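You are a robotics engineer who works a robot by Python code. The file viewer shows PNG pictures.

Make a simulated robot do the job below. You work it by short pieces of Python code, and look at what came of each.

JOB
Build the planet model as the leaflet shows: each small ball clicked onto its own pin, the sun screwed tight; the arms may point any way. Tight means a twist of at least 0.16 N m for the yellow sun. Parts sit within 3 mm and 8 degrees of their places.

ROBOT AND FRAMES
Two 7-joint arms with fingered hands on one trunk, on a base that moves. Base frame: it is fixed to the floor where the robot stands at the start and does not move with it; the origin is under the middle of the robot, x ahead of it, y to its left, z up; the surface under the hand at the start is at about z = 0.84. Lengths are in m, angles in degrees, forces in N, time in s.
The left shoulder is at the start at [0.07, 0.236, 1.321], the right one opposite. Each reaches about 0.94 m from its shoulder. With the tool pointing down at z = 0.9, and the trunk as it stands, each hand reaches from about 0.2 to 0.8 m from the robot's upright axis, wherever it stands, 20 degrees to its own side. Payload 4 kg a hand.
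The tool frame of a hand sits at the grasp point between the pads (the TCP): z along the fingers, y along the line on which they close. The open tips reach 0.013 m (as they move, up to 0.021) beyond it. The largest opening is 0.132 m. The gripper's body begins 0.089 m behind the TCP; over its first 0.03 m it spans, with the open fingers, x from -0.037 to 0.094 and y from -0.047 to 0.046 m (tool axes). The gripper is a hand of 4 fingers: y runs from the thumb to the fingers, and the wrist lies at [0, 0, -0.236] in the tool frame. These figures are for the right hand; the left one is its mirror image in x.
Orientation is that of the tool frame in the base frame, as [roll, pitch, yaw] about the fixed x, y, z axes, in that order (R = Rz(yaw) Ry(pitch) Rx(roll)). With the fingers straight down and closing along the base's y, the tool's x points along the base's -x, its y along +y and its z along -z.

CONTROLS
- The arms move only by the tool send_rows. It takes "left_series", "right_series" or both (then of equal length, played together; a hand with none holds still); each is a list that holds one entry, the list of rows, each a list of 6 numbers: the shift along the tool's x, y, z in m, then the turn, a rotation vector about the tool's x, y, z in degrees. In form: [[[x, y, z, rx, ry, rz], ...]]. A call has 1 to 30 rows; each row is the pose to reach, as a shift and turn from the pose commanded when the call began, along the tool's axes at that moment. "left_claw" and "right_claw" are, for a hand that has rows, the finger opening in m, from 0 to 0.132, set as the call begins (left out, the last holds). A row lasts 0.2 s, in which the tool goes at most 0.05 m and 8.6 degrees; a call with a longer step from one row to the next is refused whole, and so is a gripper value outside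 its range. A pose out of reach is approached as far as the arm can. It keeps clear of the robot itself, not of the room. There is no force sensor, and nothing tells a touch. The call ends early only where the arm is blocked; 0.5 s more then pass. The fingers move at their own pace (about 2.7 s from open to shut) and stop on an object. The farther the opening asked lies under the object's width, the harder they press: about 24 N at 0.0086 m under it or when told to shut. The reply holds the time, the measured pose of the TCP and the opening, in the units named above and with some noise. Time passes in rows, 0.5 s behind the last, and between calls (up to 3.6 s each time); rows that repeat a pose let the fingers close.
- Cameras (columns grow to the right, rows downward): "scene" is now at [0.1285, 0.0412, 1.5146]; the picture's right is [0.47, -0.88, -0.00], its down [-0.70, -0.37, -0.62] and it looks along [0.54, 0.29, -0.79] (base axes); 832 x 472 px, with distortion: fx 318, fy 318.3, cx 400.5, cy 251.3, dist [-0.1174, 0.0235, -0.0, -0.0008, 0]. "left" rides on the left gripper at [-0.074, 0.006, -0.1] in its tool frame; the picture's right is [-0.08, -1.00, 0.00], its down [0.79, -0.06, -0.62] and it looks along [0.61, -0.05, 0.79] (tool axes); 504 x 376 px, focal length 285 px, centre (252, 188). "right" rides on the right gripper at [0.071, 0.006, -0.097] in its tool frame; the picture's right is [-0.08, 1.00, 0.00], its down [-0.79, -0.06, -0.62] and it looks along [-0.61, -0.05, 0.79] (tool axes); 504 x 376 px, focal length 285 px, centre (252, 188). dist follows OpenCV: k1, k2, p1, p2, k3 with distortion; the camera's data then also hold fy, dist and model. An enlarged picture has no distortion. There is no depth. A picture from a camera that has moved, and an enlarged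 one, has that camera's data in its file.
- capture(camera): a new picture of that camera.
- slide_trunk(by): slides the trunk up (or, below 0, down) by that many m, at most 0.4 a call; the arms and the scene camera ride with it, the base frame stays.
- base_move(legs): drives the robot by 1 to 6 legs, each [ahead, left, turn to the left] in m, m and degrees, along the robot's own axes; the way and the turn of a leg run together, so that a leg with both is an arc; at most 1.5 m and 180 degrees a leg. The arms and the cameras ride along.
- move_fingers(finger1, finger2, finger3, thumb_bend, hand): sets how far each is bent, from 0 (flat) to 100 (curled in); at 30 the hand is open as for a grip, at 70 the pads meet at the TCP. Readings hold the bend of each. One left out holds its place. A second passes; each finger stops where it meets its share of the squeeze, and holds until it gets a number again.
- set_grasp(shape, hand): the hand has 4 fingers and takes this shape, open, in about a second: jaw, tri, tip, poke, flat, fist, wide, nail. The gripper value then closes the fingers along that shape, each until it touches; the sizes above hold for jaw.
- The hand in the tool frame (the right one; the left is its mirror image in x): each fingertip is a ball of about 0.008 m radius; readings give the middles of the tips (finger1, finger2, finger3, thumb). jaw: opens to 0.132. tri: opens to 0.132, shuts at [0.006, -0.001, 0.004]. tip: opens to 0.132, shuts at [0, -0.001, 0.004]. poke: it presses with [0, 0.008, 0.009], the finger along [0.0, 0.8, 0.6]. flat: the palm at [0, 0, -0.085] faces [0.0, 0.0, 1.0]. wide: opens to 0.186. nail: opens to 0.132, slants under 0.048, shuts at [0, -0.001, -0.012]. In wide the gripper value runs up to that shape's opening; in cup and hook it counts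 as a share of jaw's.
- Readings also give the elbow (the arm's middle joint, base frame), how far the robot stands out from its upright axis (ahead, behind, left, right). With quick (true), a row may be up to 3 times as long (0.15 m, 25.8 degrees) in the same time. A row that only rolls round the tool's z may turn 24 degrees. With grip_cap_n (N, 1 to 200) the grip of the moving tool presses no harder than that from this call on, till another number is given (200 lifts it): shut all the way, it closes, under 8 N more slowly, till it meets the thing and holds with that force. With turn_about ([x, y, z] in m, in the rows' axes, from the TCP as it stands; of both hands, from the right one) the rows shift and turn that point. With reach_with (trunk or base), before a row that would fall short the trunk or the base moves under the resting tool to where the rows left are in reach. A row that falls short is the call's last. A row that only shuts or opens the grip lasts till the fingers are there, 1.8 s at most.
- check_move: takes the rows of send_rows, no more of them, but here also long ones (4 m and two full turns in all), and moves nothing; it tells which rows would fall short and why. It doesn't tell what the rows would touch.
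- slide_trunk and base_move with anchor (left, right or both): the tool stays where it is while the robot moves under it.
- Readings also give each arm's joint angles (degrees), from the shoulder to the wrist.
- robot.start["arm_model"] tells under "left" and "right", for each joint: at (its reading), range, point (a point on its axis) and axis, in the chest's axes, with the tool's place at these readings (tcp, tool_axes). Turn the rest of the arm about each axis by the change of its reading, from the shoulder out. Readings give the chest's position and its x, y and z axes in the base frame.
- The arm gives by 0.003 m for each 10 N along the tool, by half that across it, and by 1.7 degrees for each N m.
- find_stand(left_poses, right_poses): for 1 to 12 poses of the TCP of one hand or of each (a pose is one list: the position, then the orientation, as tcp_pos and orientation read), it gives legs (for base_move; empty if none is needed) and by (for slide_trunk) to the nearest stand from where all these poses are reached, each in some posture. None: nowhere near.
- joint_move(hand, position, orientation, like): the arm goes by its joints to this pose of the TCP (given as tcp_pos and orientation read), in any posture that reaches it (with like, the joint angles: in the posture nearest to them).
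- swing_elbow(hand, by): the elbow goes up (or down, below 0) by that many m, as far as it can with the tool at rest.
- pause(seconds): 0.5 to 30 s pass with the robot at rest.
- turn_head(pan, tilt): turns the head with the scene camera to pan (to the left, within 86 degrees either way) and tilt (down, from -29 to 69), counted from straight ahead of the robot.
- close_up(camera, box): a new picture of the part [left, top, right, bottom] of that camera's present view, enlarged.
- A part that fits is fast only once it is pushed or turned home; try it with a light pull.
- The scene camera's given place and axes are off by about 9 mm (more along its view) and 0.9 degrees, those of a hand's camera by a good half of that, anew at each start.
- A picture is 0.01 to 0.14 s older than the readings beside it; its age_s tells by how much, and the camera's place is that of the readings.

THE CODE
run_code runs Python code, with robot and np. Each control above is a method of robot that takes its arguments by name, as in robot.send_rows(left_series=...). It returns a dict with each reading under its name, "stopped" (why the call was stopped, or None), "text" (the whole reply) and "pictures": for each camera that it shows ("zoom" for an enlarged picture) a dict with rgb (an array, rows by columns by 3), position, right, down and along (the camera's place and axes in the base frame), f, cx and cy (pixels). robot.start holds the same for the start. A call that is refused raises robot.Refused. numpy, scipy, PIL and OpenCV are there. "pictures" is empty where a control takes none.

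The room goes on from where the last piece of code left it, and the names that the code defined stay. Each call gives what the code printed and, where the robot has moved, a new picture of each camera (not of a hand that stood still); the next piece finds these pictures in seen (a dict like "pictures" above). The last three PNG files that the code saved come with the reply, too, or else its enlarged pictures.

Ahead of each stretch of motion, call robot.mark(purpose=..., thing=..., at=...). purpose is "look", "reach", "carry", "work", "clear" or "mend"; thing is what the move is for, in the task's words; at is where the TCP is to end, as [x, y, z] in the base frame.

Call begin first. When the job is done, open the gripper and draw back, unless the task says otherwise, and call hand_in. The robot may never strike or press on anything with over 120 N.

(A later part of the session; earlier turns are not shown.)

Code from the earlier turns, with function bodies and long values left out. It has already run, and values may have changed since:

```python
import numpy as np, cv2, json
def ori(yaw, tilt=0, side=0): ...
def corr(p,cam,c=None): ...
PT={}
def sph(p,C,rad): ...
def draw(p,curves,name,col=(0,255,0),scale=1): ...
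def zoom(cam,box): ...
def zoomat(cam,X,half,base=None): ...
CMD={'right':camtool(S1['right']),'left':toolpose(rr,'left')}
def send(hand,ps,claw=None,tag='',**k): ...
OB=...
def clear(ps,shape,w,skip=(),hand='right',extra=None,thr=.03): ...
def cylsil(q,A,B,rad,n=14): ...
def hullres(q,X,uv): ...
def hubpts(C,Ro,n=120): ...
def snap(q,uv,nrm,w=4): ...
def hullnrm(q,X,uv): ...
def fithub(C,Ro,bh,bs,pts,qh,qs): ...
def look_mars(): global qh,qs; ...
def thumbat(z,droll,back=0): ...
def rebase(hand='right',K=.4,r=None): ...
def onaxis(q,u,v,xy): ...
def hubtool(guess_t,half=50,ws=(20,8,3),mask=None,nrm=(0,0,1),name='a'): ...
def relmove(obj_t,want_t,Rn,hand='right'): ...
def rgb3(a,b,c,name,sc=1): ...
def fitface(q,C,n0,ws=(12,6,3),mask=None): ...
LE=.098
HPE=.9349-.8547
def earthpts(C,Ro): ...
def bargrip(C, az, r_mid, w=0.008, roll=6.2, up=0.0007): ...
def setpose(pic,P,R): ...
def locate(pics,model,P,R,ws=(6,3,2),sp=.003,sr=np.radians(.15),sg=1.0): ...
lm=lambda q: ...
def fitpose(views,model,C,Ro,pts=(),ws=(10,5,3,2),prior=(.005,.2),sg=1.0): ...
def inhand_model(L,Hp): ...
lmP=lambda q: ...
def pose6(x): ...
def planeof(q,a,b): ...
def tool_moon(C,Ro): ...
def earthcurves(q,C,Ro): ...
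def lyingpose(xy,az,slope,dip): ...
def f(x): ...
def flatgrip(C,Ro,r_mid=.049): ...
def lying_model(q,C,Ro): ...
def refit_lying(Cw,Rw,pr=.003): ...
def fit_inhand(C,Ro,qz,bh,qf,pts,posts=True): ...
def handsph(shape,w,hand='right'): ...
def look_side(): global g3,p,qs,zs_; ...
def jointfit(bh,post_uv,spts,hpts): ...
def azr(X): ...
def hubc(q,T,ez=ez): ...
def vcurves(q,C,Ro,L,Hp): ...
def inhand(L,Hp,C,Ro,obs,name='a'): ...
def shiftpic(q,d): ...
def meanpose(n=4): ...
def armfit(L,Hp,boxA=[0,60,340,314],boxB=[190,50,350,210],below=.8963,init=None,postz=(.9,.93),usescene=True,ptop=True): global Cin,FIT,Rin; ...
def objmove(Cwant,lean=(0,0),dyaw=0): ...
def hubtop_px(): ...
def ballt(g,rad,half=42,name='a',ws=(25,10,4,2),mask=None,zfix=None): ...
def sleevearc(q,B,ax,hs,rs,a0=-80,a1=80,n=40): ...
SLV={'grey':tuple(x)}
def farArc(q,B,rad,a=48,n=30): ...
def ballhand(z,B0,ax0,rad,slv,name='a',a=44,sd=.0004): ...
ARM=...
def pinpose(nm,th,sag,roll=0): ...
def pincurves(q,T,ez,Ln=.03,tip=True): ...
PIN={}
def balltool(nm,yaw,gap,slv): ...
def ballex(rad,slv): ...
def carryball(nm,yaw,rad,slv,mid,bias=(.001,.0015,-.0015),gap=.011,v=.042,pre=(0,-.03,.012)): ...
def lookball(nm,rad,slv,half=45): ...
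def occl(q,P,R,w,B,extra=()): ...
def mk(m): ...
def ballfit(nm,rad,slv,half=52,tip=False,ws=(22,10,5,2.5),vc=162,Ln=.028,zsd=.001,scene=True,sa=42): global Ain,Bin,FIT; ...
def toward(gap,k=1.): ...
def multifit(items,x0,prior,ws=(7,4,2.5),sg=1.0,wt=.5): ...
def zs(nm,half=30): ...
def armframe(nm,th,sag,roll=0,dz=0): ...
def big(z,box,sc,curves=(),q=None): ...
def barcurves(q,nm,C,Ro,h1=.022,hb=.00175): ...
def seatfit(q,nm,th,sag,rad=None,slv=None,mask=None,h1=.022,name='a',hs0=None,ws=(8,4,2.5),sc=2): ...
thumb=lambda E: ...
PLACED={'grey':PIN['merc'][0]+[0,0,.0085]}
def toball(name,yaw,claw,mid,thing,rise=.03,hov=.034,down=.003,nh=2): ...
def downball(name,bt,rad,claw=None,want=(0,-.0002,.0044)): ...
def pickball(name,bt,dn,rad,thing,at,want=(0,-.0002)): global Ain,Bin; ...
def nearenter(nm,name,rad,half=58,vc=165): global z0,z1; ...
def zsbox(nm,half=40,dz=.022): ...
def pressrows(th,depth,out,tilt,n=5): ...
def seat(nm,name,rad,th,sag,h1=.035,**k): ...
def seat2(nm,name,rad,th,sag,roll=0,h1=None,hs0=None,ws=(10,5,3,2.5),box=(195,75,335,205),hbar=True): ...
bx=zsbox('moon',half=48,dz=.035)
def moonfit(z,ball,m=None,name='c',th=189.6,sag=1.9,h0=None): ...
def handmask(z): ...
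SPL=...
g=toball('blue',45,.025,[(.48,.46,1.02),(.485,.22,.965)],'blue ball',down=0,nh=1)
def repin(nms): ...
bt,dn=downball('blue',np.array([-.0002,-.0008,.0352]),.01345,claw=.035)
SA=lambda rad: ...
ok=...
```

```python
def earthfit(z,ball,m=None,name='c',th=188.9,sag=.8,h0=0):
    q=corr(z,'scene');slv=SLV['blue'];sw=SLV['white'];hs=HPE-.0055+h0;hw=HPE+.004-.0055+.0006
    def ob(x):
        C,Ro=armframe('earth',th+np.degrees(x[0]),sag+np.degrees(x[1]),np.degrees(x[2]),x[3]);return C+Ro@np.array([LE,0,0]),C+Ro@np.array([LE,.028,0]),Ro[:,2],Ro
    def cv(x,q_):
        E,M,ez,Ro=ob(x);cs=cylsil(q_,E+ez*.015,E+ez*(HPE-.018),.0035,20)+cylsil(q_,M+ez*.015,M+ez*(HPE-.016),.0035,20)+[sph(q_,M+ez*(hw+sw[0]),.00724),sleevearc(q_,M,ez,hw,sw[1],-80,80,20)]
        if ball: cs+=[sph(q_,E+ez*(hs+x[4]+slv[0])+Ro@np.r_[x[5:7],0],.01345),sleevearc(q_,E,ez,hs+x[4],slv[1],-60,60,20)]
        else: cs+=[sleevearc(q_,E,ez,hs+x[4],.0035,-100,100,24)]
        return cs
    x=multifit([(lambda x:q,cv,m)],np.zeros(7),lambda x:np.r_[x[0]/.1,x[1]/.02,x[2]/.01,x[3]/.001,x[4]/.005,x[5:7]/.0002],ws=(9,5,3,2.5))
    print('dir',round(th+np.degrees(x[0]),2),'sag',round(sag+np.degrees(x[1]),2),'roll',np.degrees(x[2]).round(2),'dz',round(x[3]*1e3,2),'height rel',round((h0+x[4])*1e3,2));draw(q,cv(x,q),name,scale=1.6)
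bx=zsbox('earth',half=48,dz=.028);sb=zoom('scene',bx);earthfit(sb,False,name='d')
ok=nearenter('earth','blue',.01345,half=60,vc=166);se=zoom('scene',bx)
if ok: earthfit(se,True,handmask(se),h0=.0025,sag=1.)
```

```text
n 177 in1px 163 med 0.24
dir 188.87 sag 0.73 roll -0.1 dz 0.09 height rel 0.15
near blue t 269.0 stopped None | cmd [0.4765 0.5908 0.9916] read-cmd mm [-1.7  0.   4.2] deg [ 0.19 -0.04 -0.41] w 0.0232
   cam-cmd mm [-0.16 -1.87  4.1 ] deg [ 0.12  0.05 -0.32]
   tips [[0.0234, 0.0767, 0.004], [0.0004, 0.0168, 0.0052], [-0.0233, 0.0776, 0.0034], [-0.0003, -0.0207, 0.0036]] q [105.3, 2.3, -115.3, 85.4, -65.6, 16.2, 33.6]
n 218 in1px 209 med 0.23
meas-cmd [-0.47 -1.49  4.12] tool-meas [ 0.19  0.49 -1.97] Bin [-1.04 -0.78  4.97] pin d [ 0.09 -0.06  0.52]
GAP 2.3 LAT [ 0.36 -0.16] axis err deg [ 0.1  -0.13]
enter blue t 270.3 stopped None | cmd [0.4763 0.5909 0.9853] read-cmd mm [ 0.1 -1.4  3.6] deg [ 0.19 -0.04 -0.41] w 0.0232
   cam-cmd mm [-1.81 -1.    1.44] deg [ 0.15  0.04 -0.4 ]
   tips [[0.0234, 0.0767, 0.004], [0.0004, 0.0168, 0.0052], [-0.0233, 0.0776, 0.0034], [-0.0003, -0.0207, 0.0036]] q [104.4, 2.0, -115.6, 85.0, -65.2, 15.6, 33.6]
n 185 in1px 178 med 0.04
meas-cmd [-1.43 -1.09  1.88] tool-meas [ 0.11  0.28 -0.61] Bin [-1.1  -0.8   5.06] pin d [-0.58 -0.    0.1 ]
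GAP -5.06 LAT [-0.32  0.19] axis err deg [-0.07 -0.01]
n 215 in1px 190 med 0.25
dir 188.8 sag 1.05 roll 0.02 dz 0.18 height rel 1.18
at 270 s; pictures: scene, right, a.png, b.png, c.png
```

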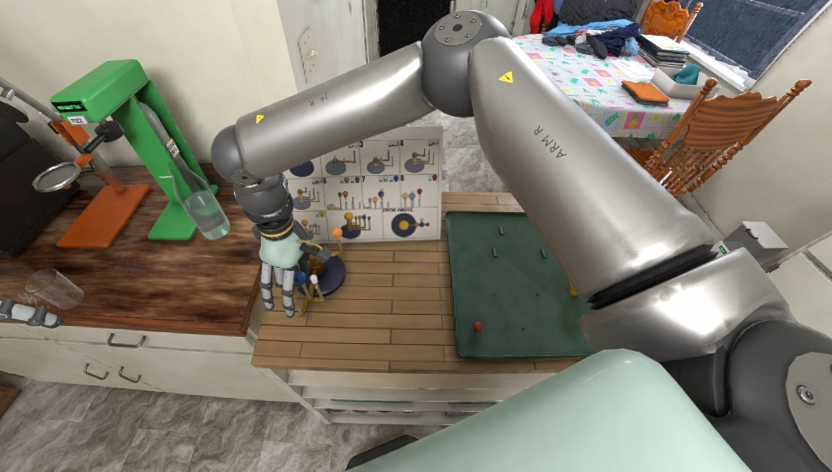

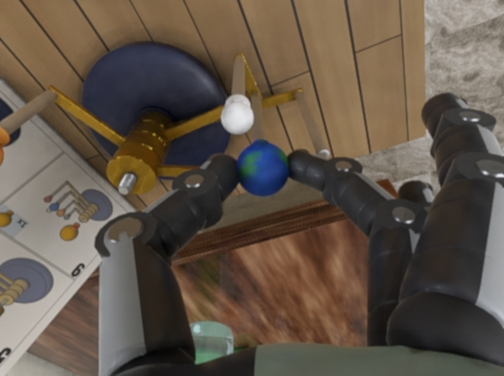

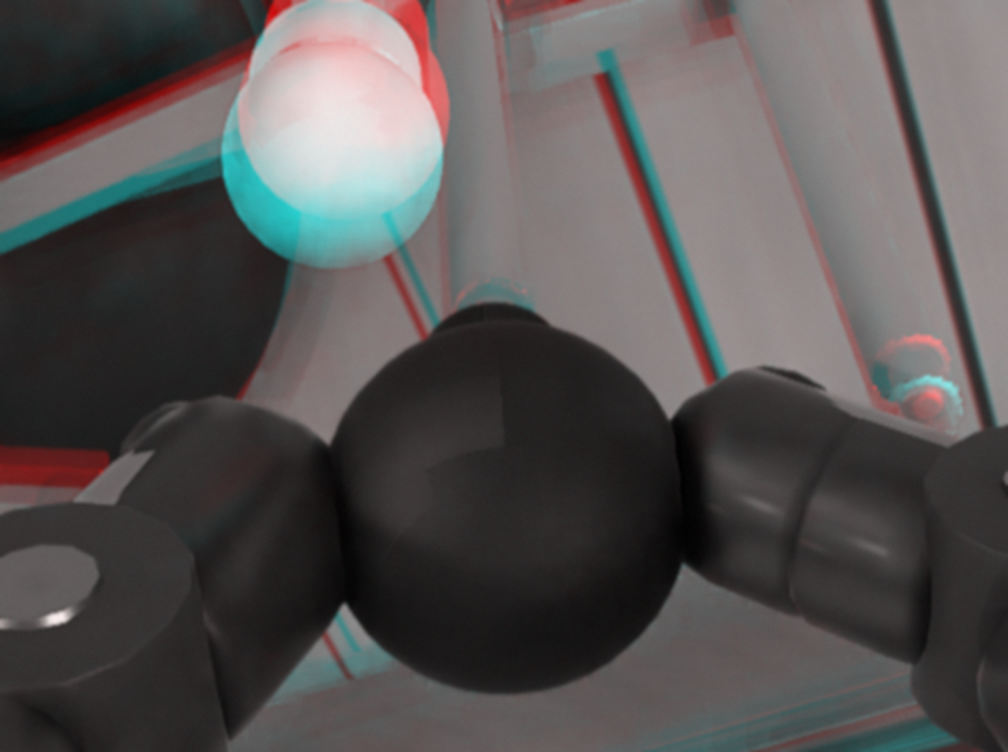

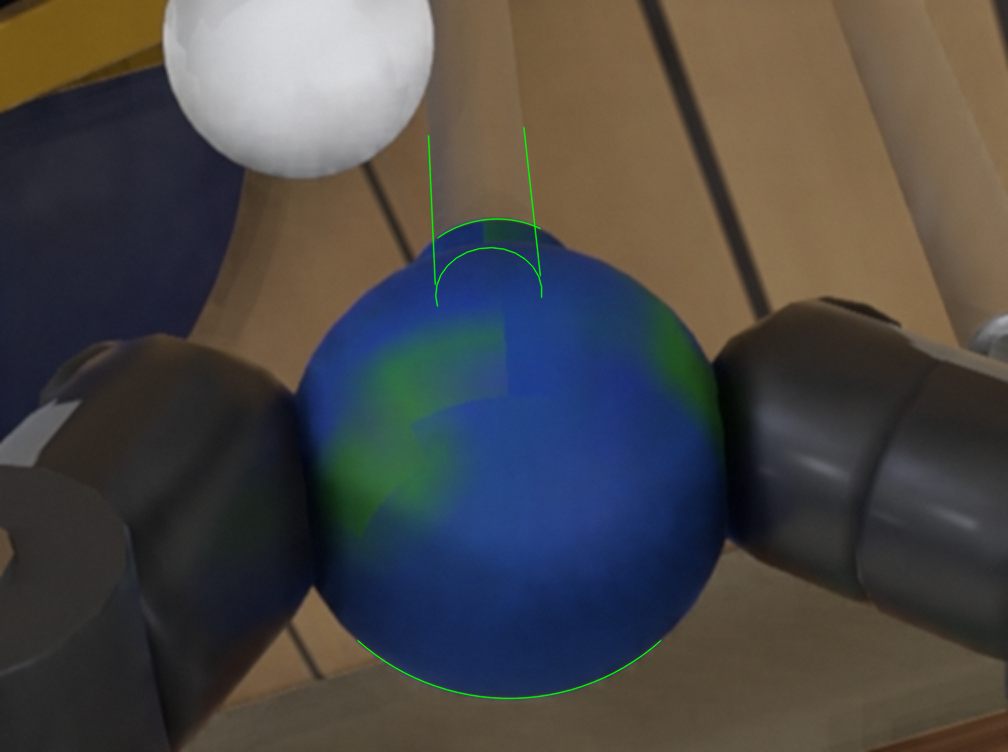

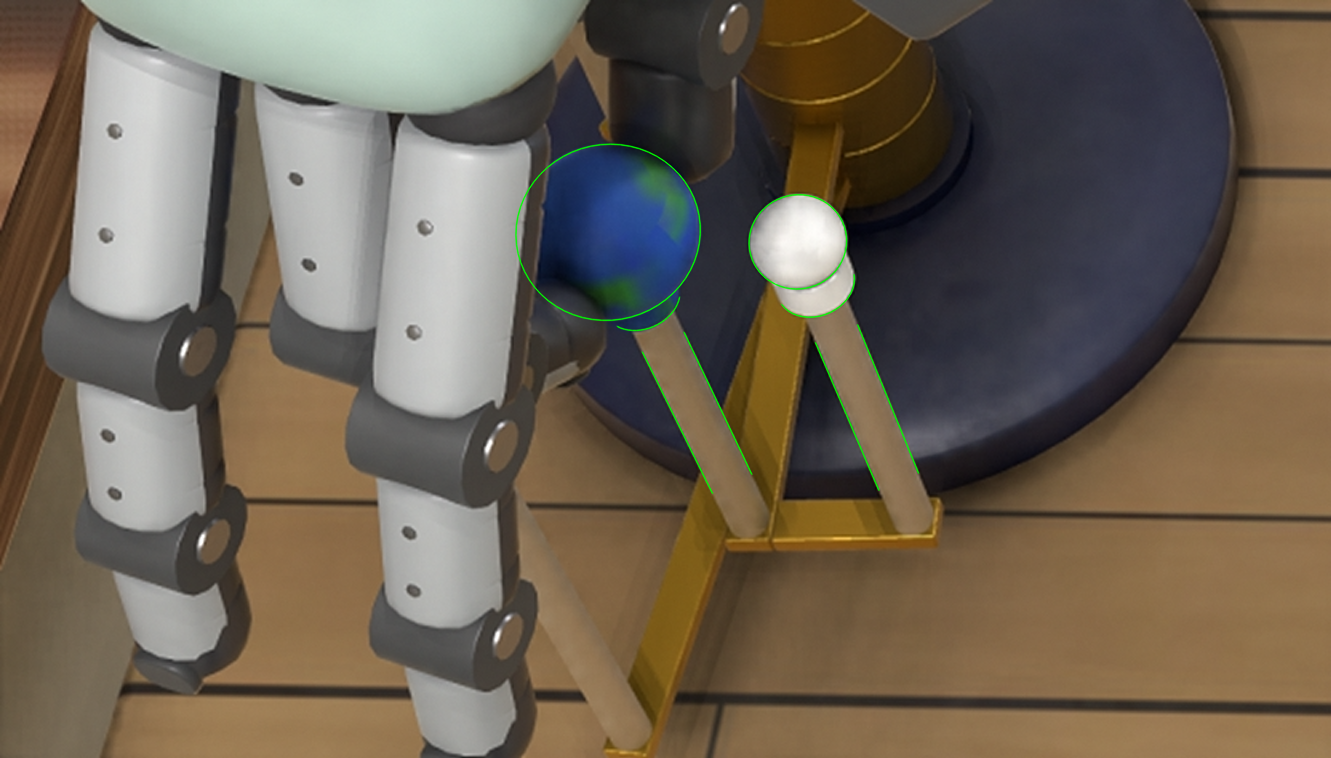

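```python
r=send('right',pressrows(189,.008,.002,1.3,n=5),tag='press blue')
sp=zoom('scene',bx);earthfit(sp,True,handmask(sp),h0=.0008,sag=2.4,name='a');d=meanpose()[0]-CMD['right'][0];print(d)
z2=zoom('right',[200,95,325,205]);rgb3(se,sp,sp,'b',1.6)
if d[2]>.005:
    r=send('right',pressrows(189,-.0125,-.0055,-3.4,n=5),tag='pull blue')
    sp3=zoom('scene',bx);earthfit(sp3,True,handmask(sp3),h0=.0008,sag=-1.,th=189.1);print(meanpose()[0]-CMD['right'][0])
```

```text
press blue t 271.7 stopped None | cmd [0.474  0.5906 0.9773] read-cmd mm [-0.7 -1.   6.1] deg [ 0.12 -0.3  -0.24] w 0.0232
   cam-cmd mm [-0.58 -0.09  5.88] deg [ 0.04 -0.33 -0.11]
   tips [[0.0234, 0.0767, 0.004], [0.0004, 0.0175, 0.0053], [-0.0233, 0.0776, 0.0034], [-0.0001, -0.0198, 0.0023]] q [104.3, 1.5, -115.8, 86.0, -65.2, 13.6, 34.6]
n 214 in1px 195 med 0.24
dir 188.66 sag 2.54 roll -0.01 dz 0.05 height rel 0.9
[-0.0006 -0.0003  0.0059]
pull blue t 273.1 stopped None | cmd [0.4805 0.5916 0.9898] read-cmd mm [-1.7 -0.5  1.6] deg [ 0.04 -0.2  -0.09] w 0.0219
   cam-cmd mm [-1.74 -1.38  0.73] deg [-0.04 -0.24  0.04]
   tips [[0.0234, 0.0767, 0.004], [0.0004, 0.0175, 0.0053], [-0.0233, 0.0776, 0.0034], [-0.0001, -0.0198, 0.0023]] q [104.3, 2.1, -115.5, 82.9, -65.6, 18.2, 31.2]
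n 217 in1px 198 med 0.22
dir 188.83 sag -0.71 roll -0.03 dz -0.02 height rel 0.89
[-0.0017 -0.0012  0.0009]
at 273 s; pictures: scene, right, a.png, b.png, c.png
```

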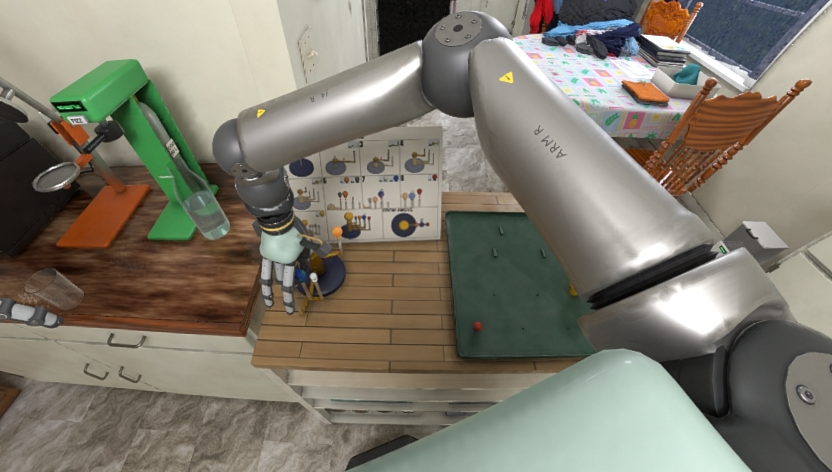

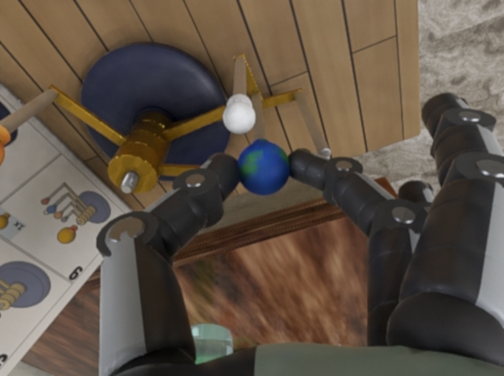

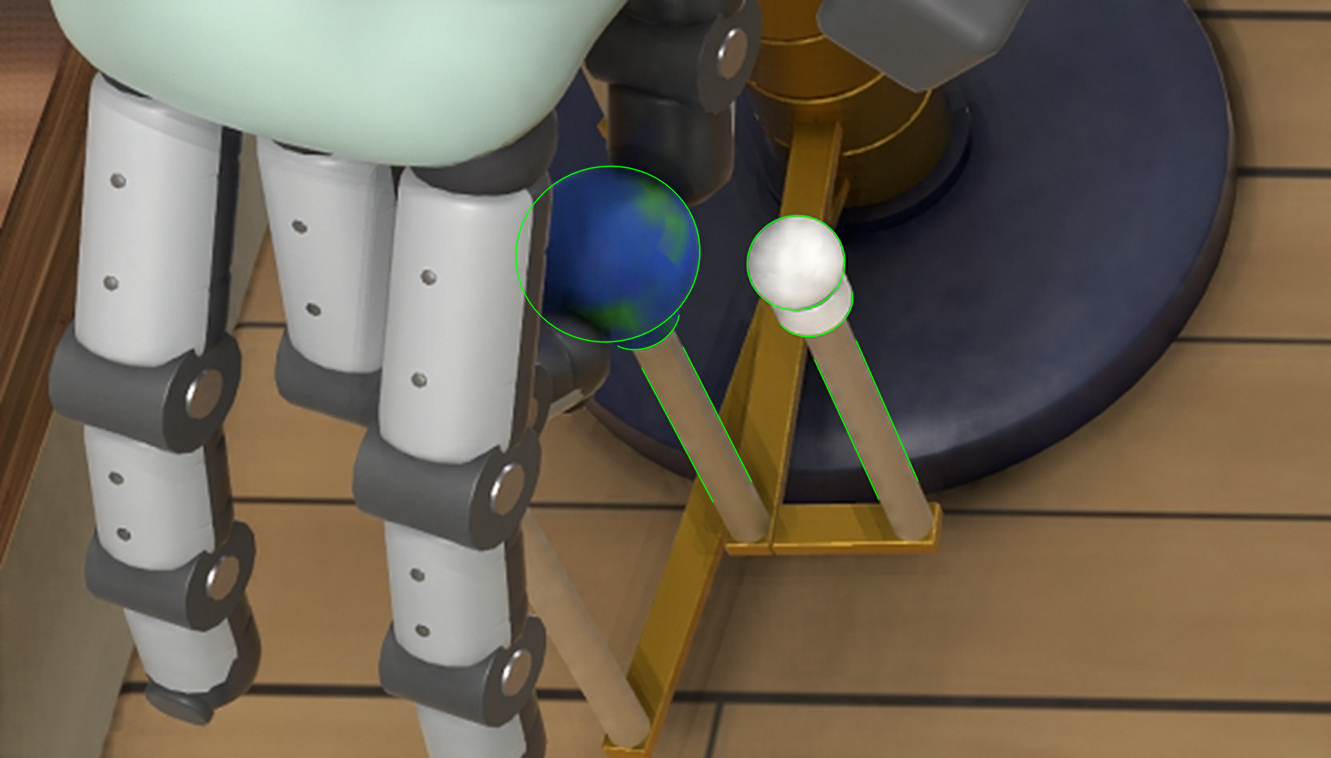

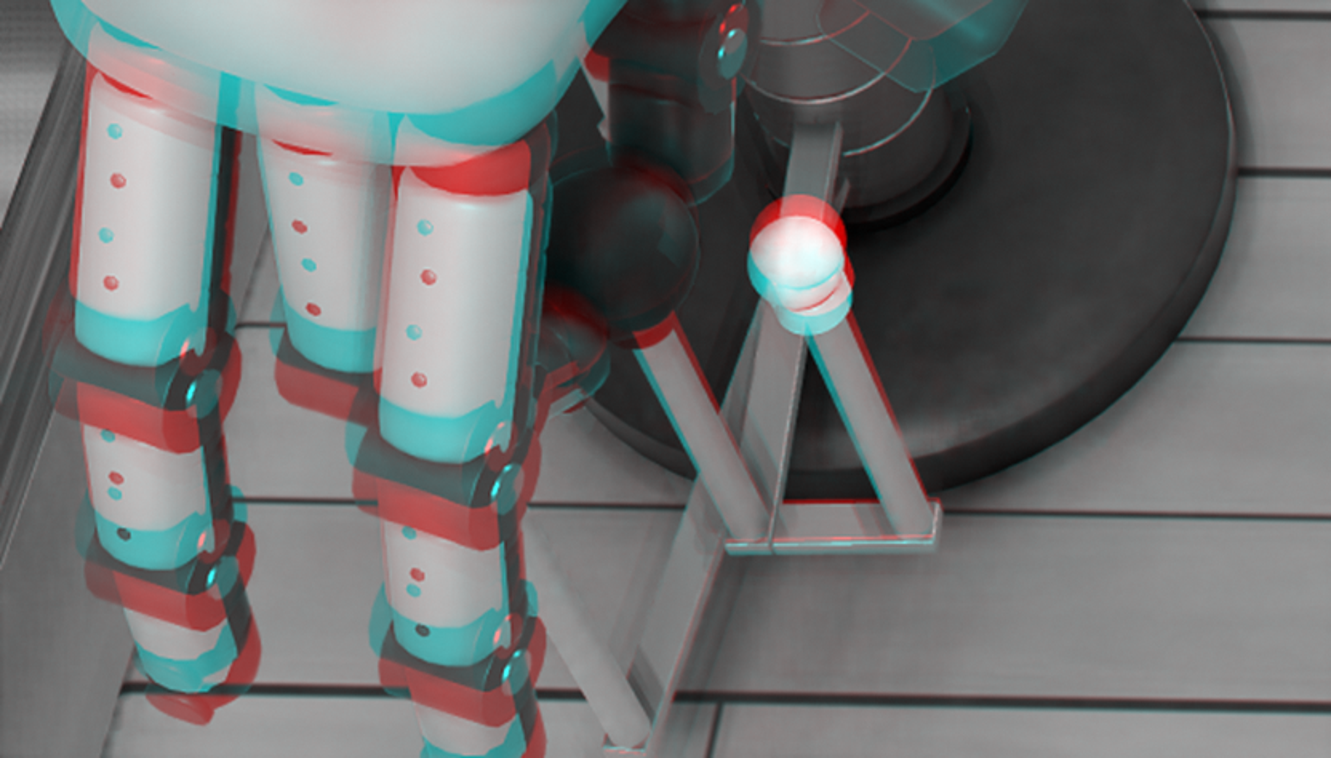

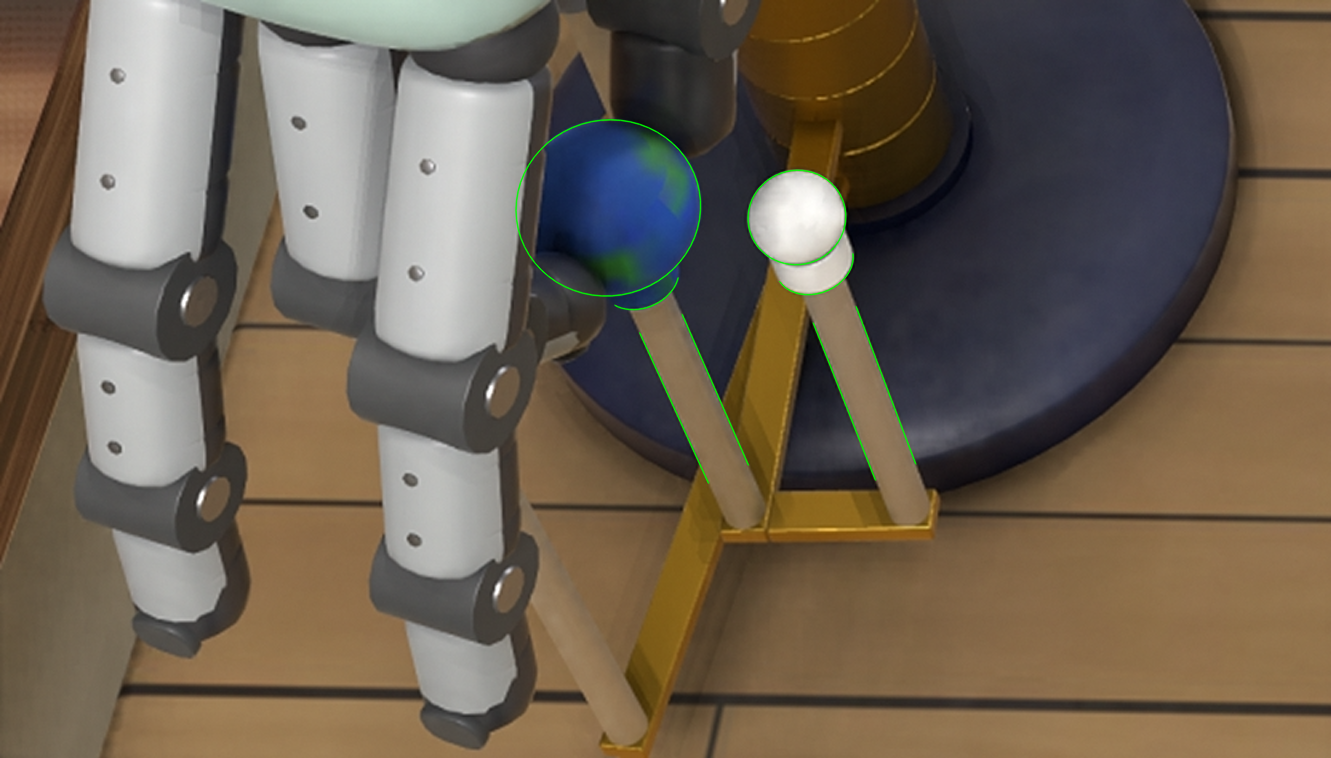

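```python
clear([(PT['red']+[0,0,.004],ori(0))],'tip',.028,skip=('red',),extra=SPL,thr=.03)
PLACED['blue']=PIN['earth'][0]+[0,0,.014];OB['blue']=(np.array([PLACED['blue']]),.0135)
robot.mark(purpose='clear',thing='blue ball',at=np.round(CMD['right'][0]+[0,0,.03],3).tolist())
r=send('right',pressrows(189,.0035,.003,1.8,n=2),tag='set back')
g=toball('red',0,.034,[(.472,.47,1.03),(.475,.31,.975)],'red ball',down=0,nh=1,rise=.032)
bt,z=ballt(g,.00997,zfix=g[2],half=42)
earthfit(zoom('scene',bx),True,None,h0=.0009,sag=1.,th=188.8);repin(['mars'])
```

```text
clearances {'rim': (0.0152, 0.0, (-0.023, 0.077, 0.004))}
set back t 273.8 stopped None | cmd [0.4769 0.591  0.9863] read-cmd mm [-0.4 -0.6  3.9] deg [-0.11  0.03 -0.11] w 0.0215
   cam-cmd mm [-1.18 -1.52  1.68] deg [-0.09  0.06  0.04]
   tips [[0.0234, 0.0767, 0.004], [0.0004, 0.0175, 0.0053], [-0.0233, 0.0776, 0.0034], [0.0002, -0.0218, 0.0025]] q [104.5, 1.9, -115.4, 84.4, -65.7, 16.2, 32.7]
clearances {'blue': (0.0183, 0.0, (0.0, 0.025, 0.005)), 'red': (0.0197, 17.0, (0.0, -0.027, 0.004))}
21 rows: every row is in reach
right fingertips at the last pose, as now bent (base frame): [[0.452, 0.281, 0.894], [0.475, 0.222, 0.893], [0.498, 0.282, 0.895], [0.475, 0.183, 0.895]]
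at grasp:
clearances {'rim': (0.0125, 0.0, (0.0, 0.03, -0.002))}
to red t 279.9 stopped None | cmd [0.4769 0.2051 0.8965] read-cmd mm [-1.8 -1.   0.6] deg [ 0.3 -0.1  0. ] w 0.0341
   cam-cmd mm [-1.65 -0.66 -0.51] deg [ 0.43 -0.03 -0.09]
   tips [[0.0227, 0.1013, -0.0116], [0.0004, 0.0245, 0.0045], [-0.0229, 0.1023, -0.0125], [-0.0002, -0.0268, 0.0036]] q [98.6, 65.7, -126.4, 132.1, -65.4, -16.1, 91.6]
expected [-0.6574 -0.5095 33.7089]
at z prior [-0.32 -0.55 33.71]
ball in tool [-0.61 -0.55 34.24] (60, 60, 0.23)
n 231 in1px 217 med 0.23
dir 188.7 sag 0.37 roll 0.01 dz 0.18 height rel 0.79
n 56 in1px 48 med 0.36
mars dir 180.3 sag 1.19 roll -0.6 [0.4432 0.6047 0.966 ] moved [-0.5 -0.8 -0.7]
at 280 s; pictures: scene, right, a.png, c.png
```

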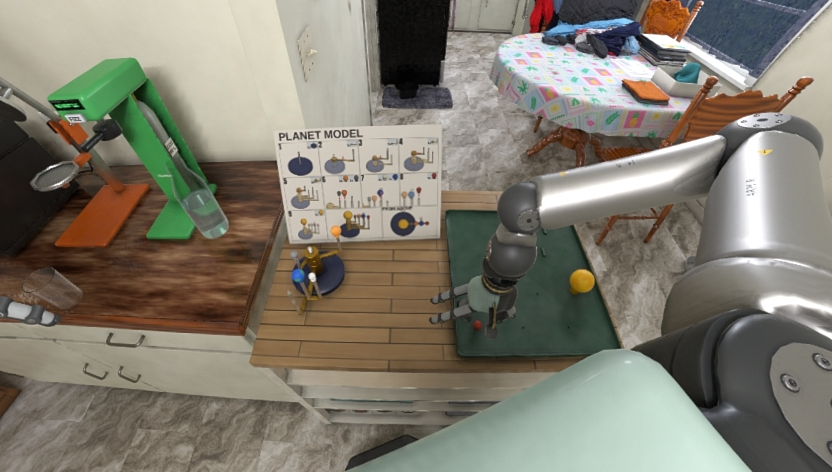

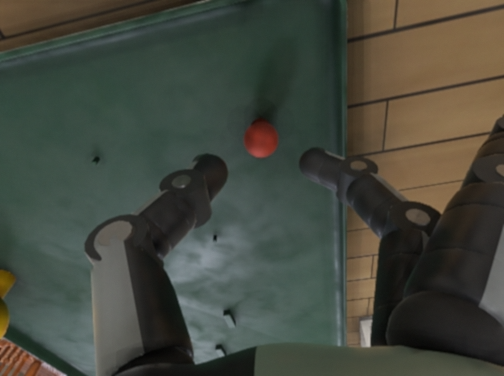

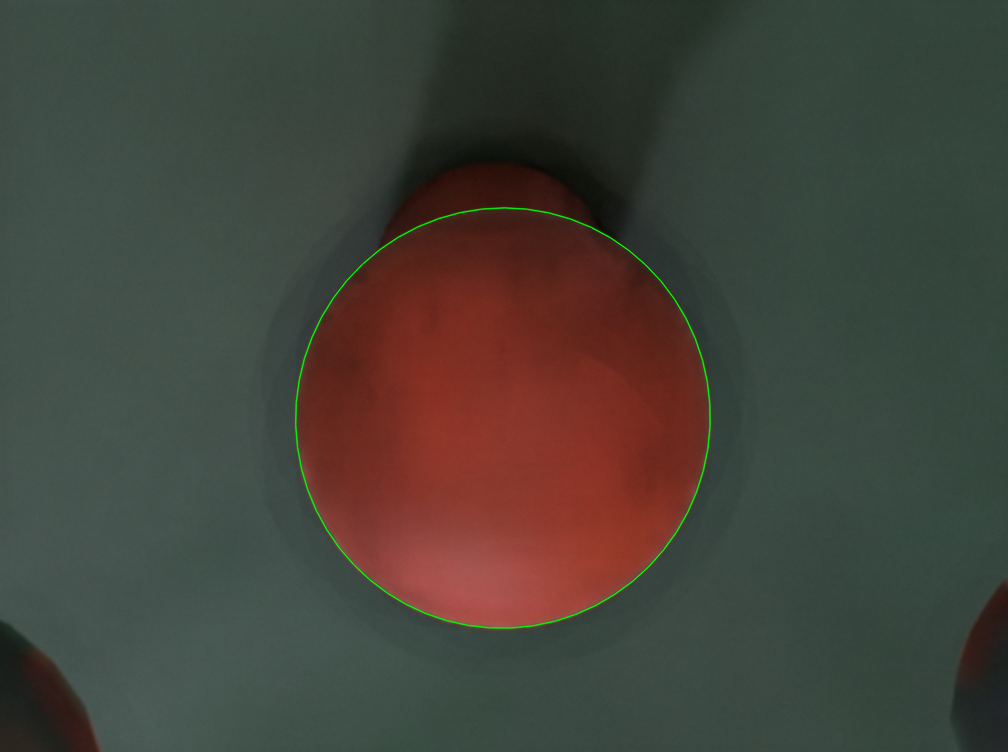

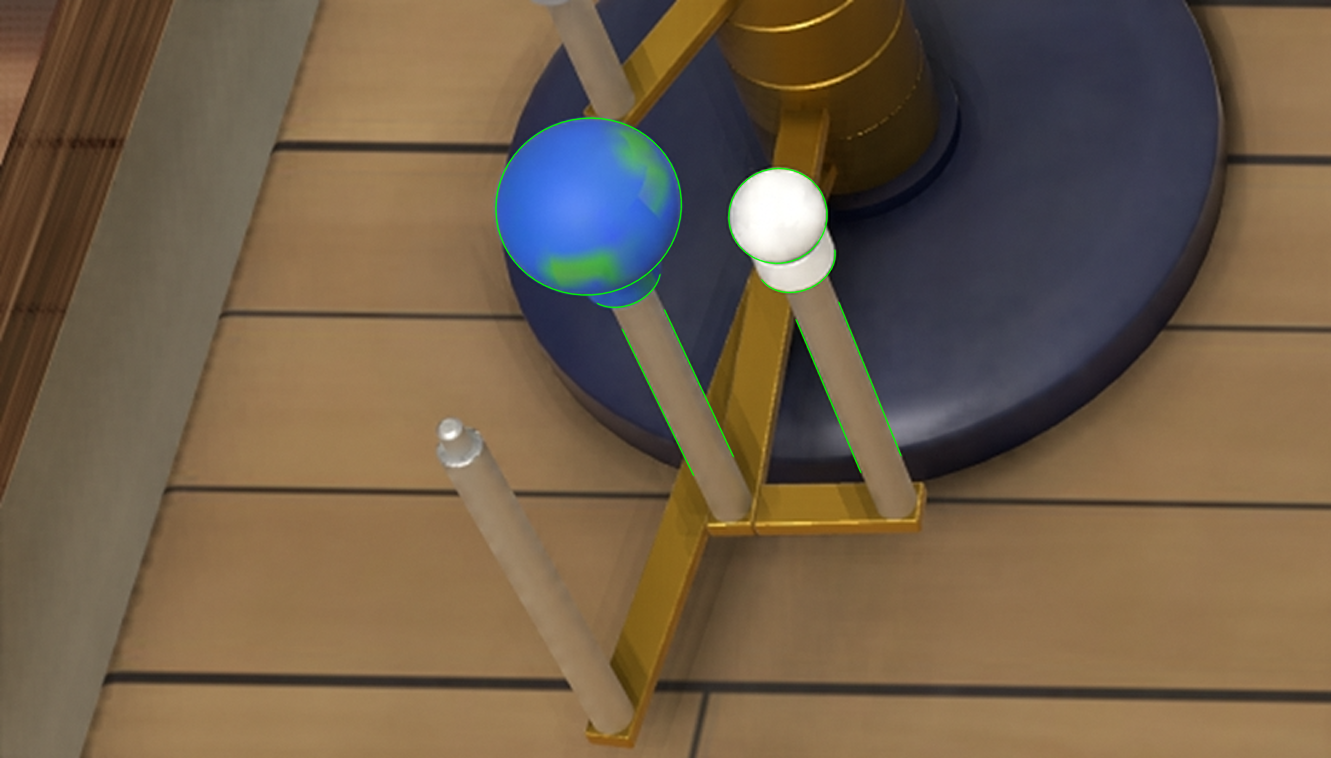

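```python
bt,dn=downball('red',np.array([-.0006,-.00055,.0342]),.00997,claw=.028,want=(0,.0006,.0044))
if np.linalg.norm(bt-[0,0,.0044])<.0025 and .0148<SLV['red'][0]<.0168:
    ok=pickball('red',bt,dn,.00997,'red ball onto the longest arm\'s pin',[0.443,0.605,0.985],dz=np.clip(bt[2]-.0044,-.001,.001)*.6);print(ok)
    P_,R_=balltool('mars',0,-.010,SLV['red']);clear([(P_,R_)],'tip',.03,skip=('red',),thr=.03,extra=SPL)
    if ok:
        HELD=('red',);ps=carryball('mars',0,.00997,SLV['red'],[(.465,.27,.94),(.43,.48,1.015)],bias=(.0012,.0008,-.0015),pre=(-.006,-.03,.02))
        if ps:
            r=send('right',ps,tag='hover red');ballfit('mars',.00997,SLV['red'],half=56,vc=163)
```

```text
down red t 283.6 stopped None | cmd [0.4775 0.2039 0.8667] read-cmd mm [-2.  -0.8  0.5] deg [ 0.2 -0.   0. ] w 0.028
   cam-cmd mm [-1.94 -1.53 -1.5 ] deg [ 0.25 -0.1  -0.19]
   tips [[0.0228, 0.1001, -0.01], [0.0006, 0.022, 0.0051], [-0.0231, 0.103, -0.0131], [-0.0004, -0.0229, 0.0028]] q [94.9, 64.9, -126.4, 129.8, -62.8, -18.3, 89.7]
[0.4755 0.2025 0.8656]
at z prior [-0.21 -0.37  4.4 ]
ball in tool [-0.47 -0.37  4.77] (54, 60, 0.29)
sleeve 16.02498598129617 [15.9709] (38, 40, 0.03)
pinch red t 287.5 stopped None | cmd [0.478  0.2038 0.8665] read-cmd mm [-2.3 -0.7  1. ] deg [ 0.3 -0.  -0. ] w 0.0165
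   cam-cmd mm [-2.11 -1.32 -0.99] deg [ 0.34 -0.1  -0.19]
   tips [[0.0231, 0.0783, 0.0039], [0.0, 0.0141, 0.0054], [-0.0227, 0.078, 0.0029], [-0.0006, -0.0172, 0.0034]] q [97.1, 65.2, -127.0, 130.9, -63.7, -17.2, 90.5]
lift red t 288.3 stopped None | cmd [0.478  0.2038 0.8815] read-cmd mm [-1.  -0.5  1.4] deg [ 0.4 -0.1 -0.2] w 0.0165
   cam-cmd mm [-2.62 -1.2   0.95] deg [ 0.31  0.03 -0.14]
   tips [[0.0231, 0.0783, 0.0039], [0.0, 0.0141, 0.0054], [-0.0227, 0.078, 0.0029], [-0.0006, -0.0172, 0.0034]] q [98.6, 66.9, -123.6, 133.2, -67.9, -15.0, 92.3]
n 70 in1px 70 med 0.03
ball [-1.23 -0.83  3.64] axis tilt deg [1.2  6.74] mouth [-0.9   1.04 19.5 ]
True
clearances {'blue': (0.0142, 0.0, (0.0, -0.025, 0.004)), 'white': (0.0259, 0.0, (0.0, -0.028, -0.004)), 'mars': (0.0113, 0.0, (0.0, 0.023, 0.005)), 'earth': (0.0243, 0.0, (0.0, -0.025, 0.004))}
clearances {'rim': (0.0286, 0.0, (0.0, 0.016, 0.005)), 'blue': (0.0135, 13.0, (0.0, -0.018, 0.004)), 'mars': (0.0097, 13.0, (-0.001, 0.0, 0.014))}
14 rows: every row is in reach
right fingertips at the last pose, as now bent (base frame): [[0.419, 0.682, 0.984], [0.442, 0.619, 0.991], [0.465, 0.682, 0.987], [0.442, 0.588, 0.996]]
hover red t 292.4 stopped None | cmd [0.4425 0.6064 0.995 ] read-cmd mm [-2.6 -3.   1.2] deg [ 0.33 -0.22 -0.16] w 0.0165
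   cam-cmd mm [-1.56 -0.77  3.1 ] deg [ 0.27 -0.32 -0.06]
   tips [[0.0231, 0.0783, 0.0039], [0.0, 0.0141, 0.0054], [-0.0227, 0.078, 0.0029], [-0.0006, -0.0172, 0.0034]] q [111.3, -8.8, -117.6, 80.4, -69.5, 26.0, 117.3]
n 213 in1px 199 med 0.24
meas-cmd [-1.76 -1.22  2.72] tool-meas [-1.34 -0.93  0.17] Bin [-1.19 -0.75  3.26] pin d [ 0.33  0.4  -0.09]
GAP 12.92 LAT [-2.05 -1.38] axis err deg [-0.62 -0.74]
at 292 s; pictures: scene, right, a.png, b.png, c.png
```

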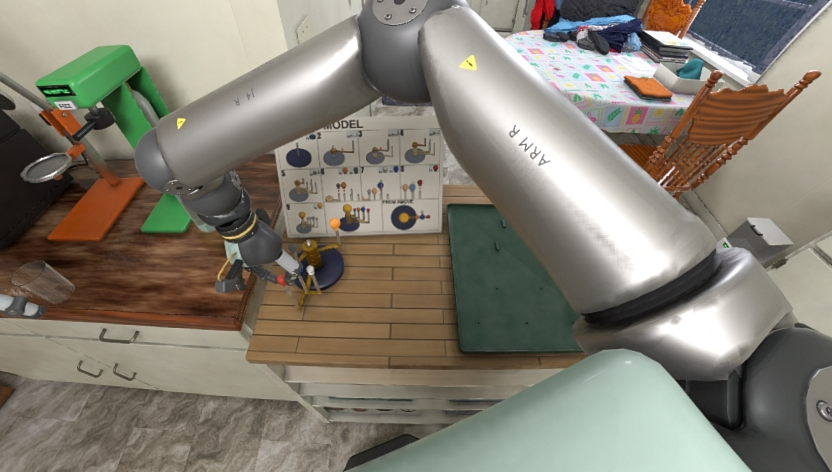

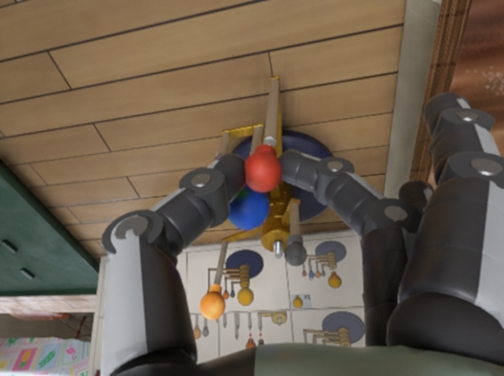

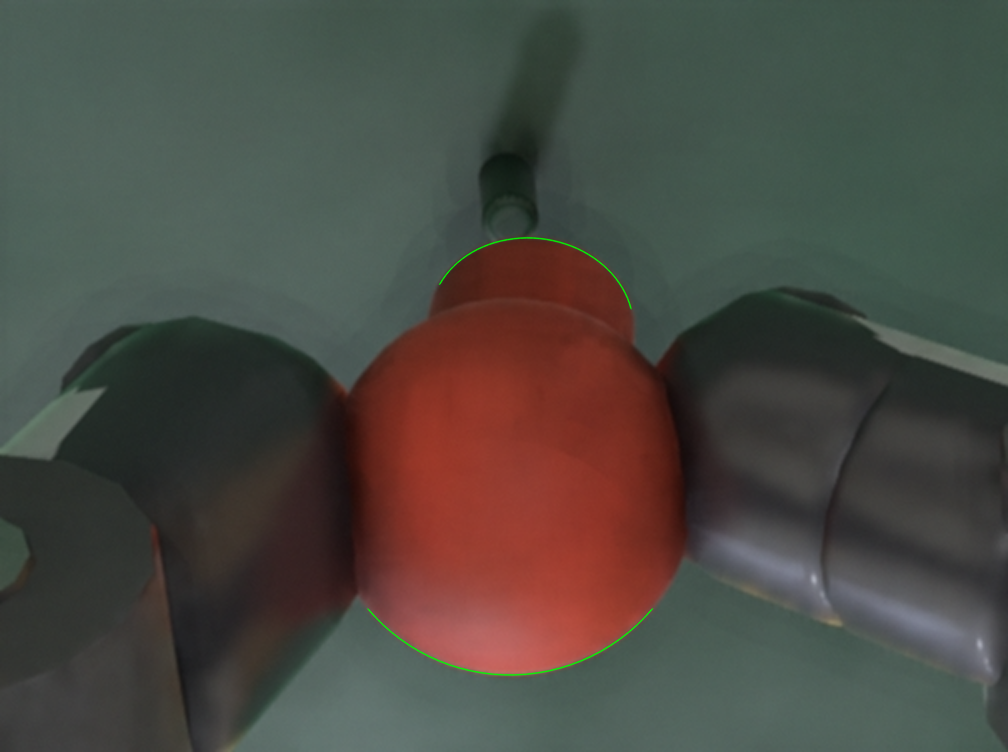

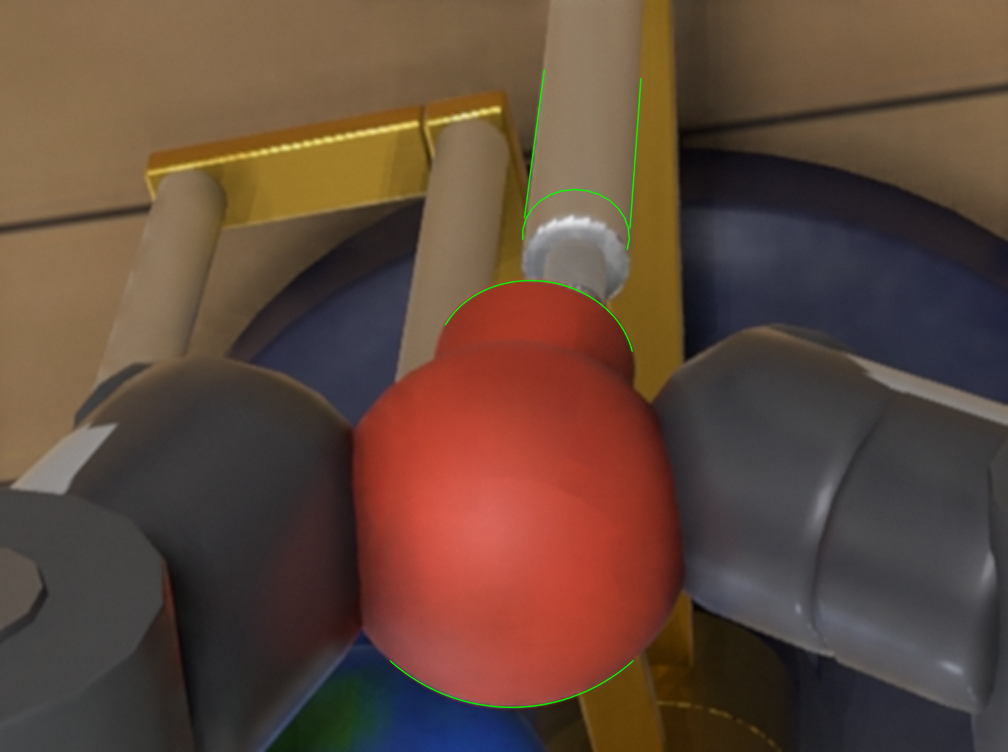

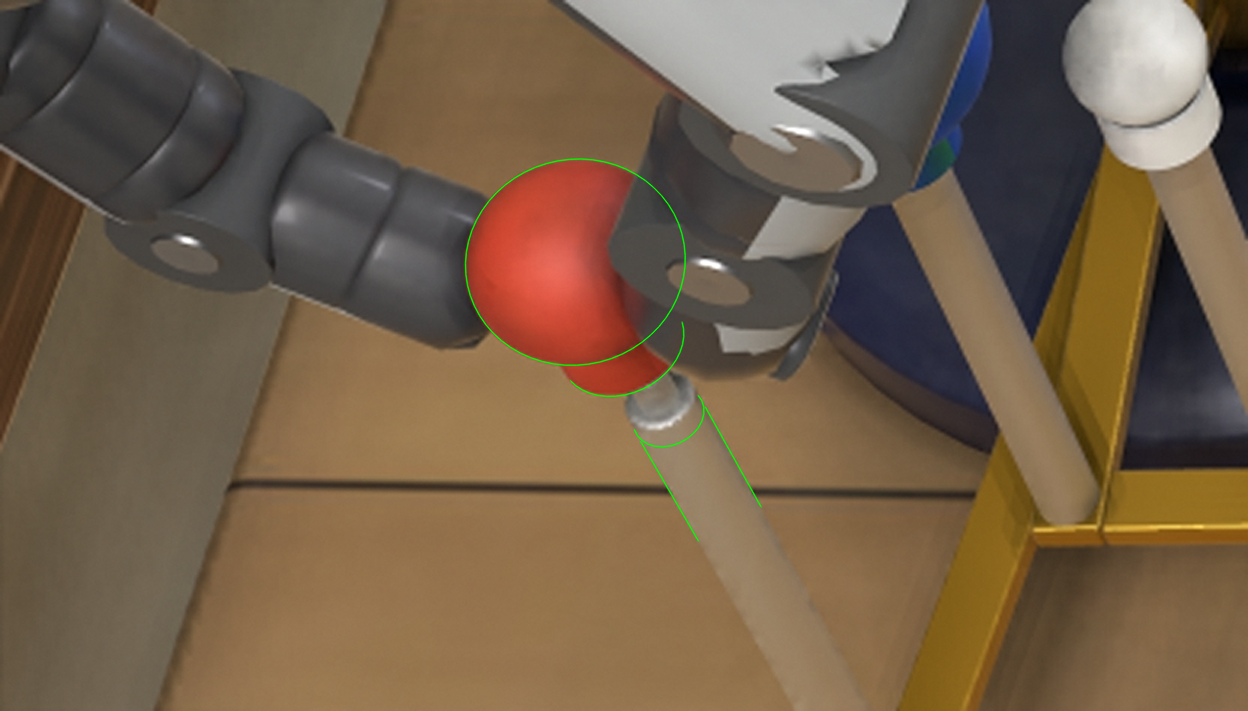

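```python
import inspect
zq=corr(zoomat('scene',PIN['mars'][0]-[0,0,.005],40),'scene')
T,ez=PIN['mars']
draw(zq,pincurves(zq,T,ez,.045),'a',scale=2)
zr=zoom('right',[196,107,308,219])
from PIL import Image
Image.fromarray(zr['rgb']).resize((1008,int(1008*zr['rgb'].shape[0]/zr['rgb'].shape[1]))).save('b.png')
```

```text
at 292 s; pictures: a.png, b.png
```

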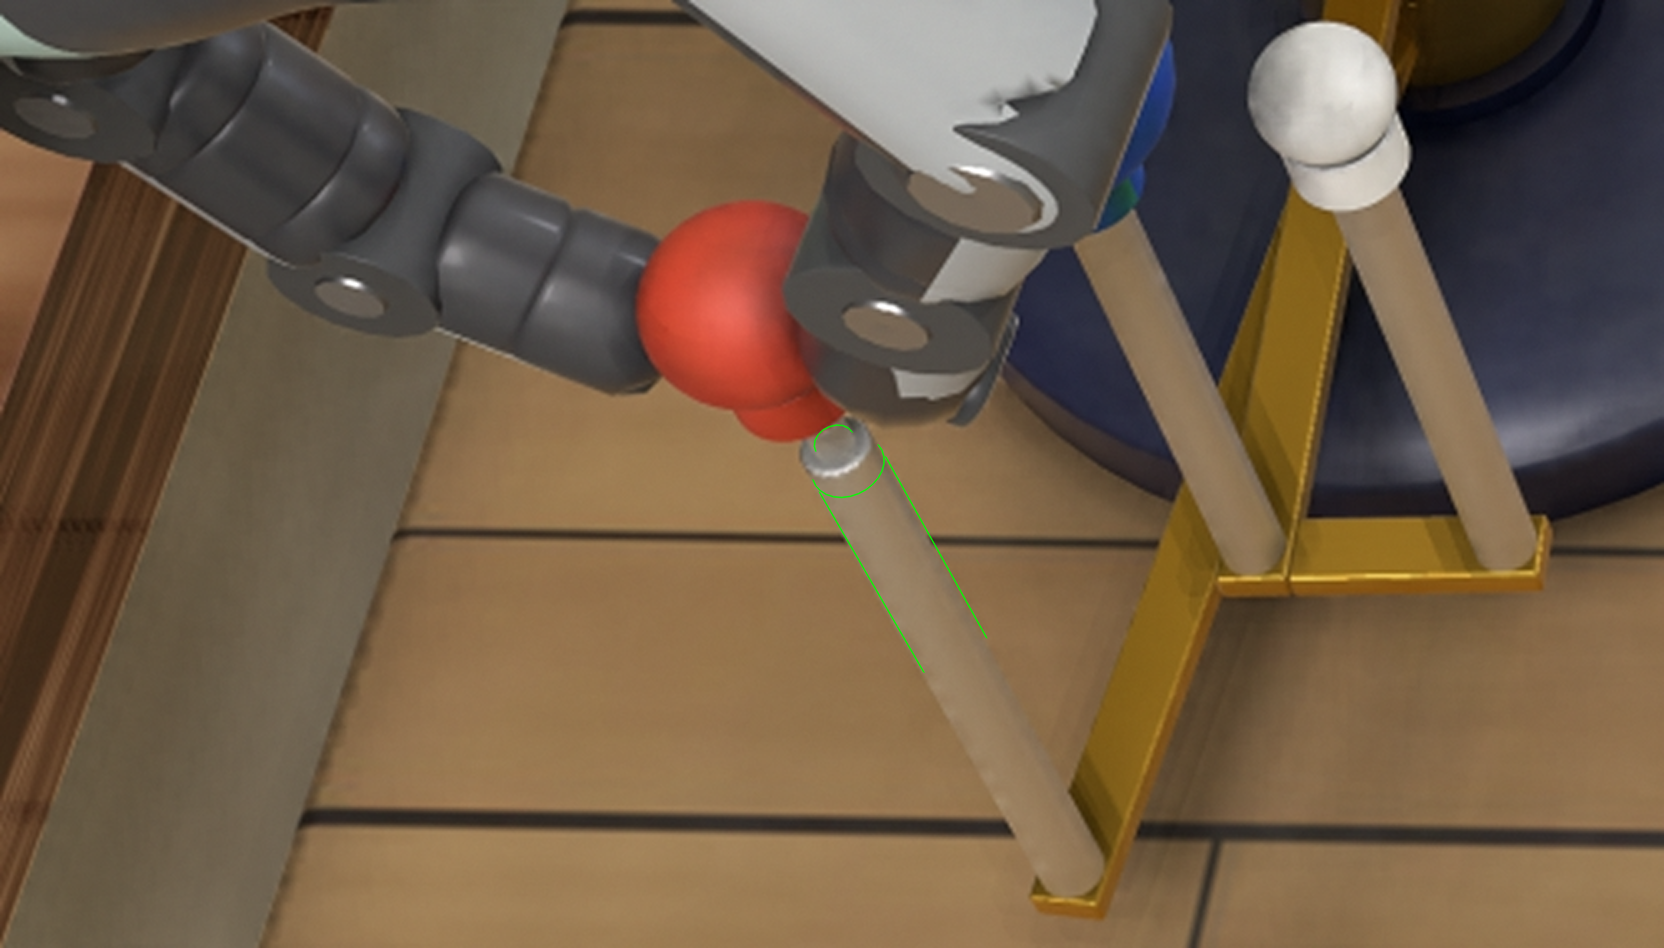

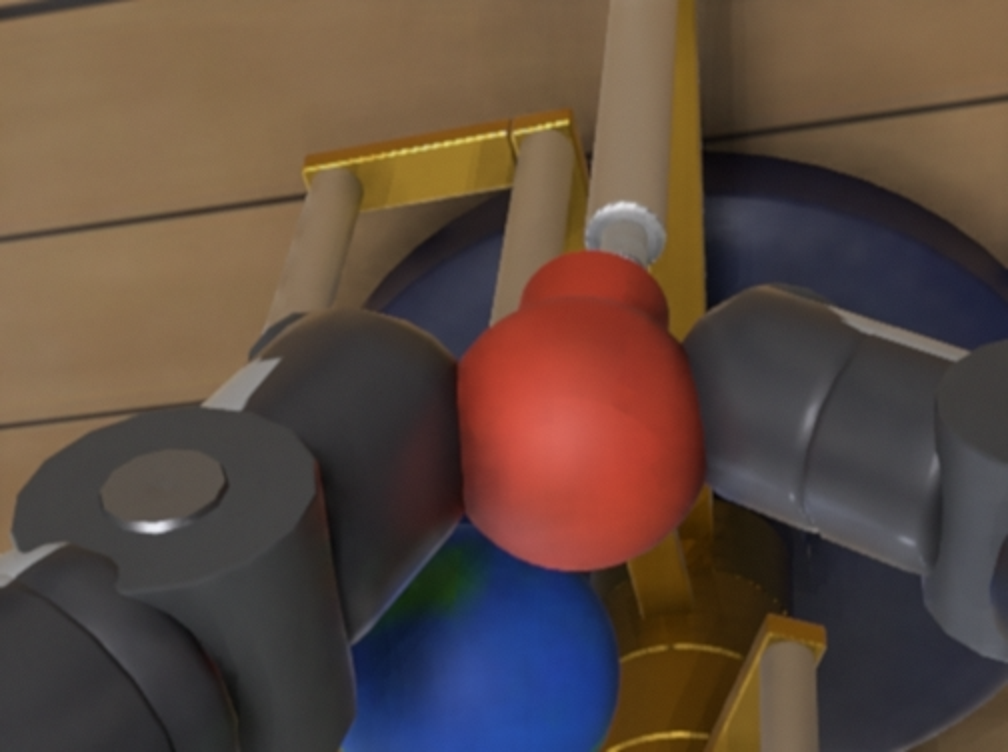

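```python
bx=zsbox('mars',half=56,dz=.045);print(bx)
qm0=corr(zoom('scene',bx),'scene')
_=seatfit(qm0,'mars',180.7,1.2,h1=.07,hs0=ARM['mars'][2]-.0055+.002,ws=(10,6,4,2.5))
```

```text
[np.float64(236.32999581369882), np.float64(265.8336486209842), np.float64(348.3299958136988), np.float64(329.3376486209842)]
n 90 in1px 82 med 0.21
mars dir 180.1 sag 0.24 roll -0.0 dz 0.04 height of shoulder/mouth 92.82 rel -2.98 lat [0. 0.]
at 292 s; pictures: a.png
```

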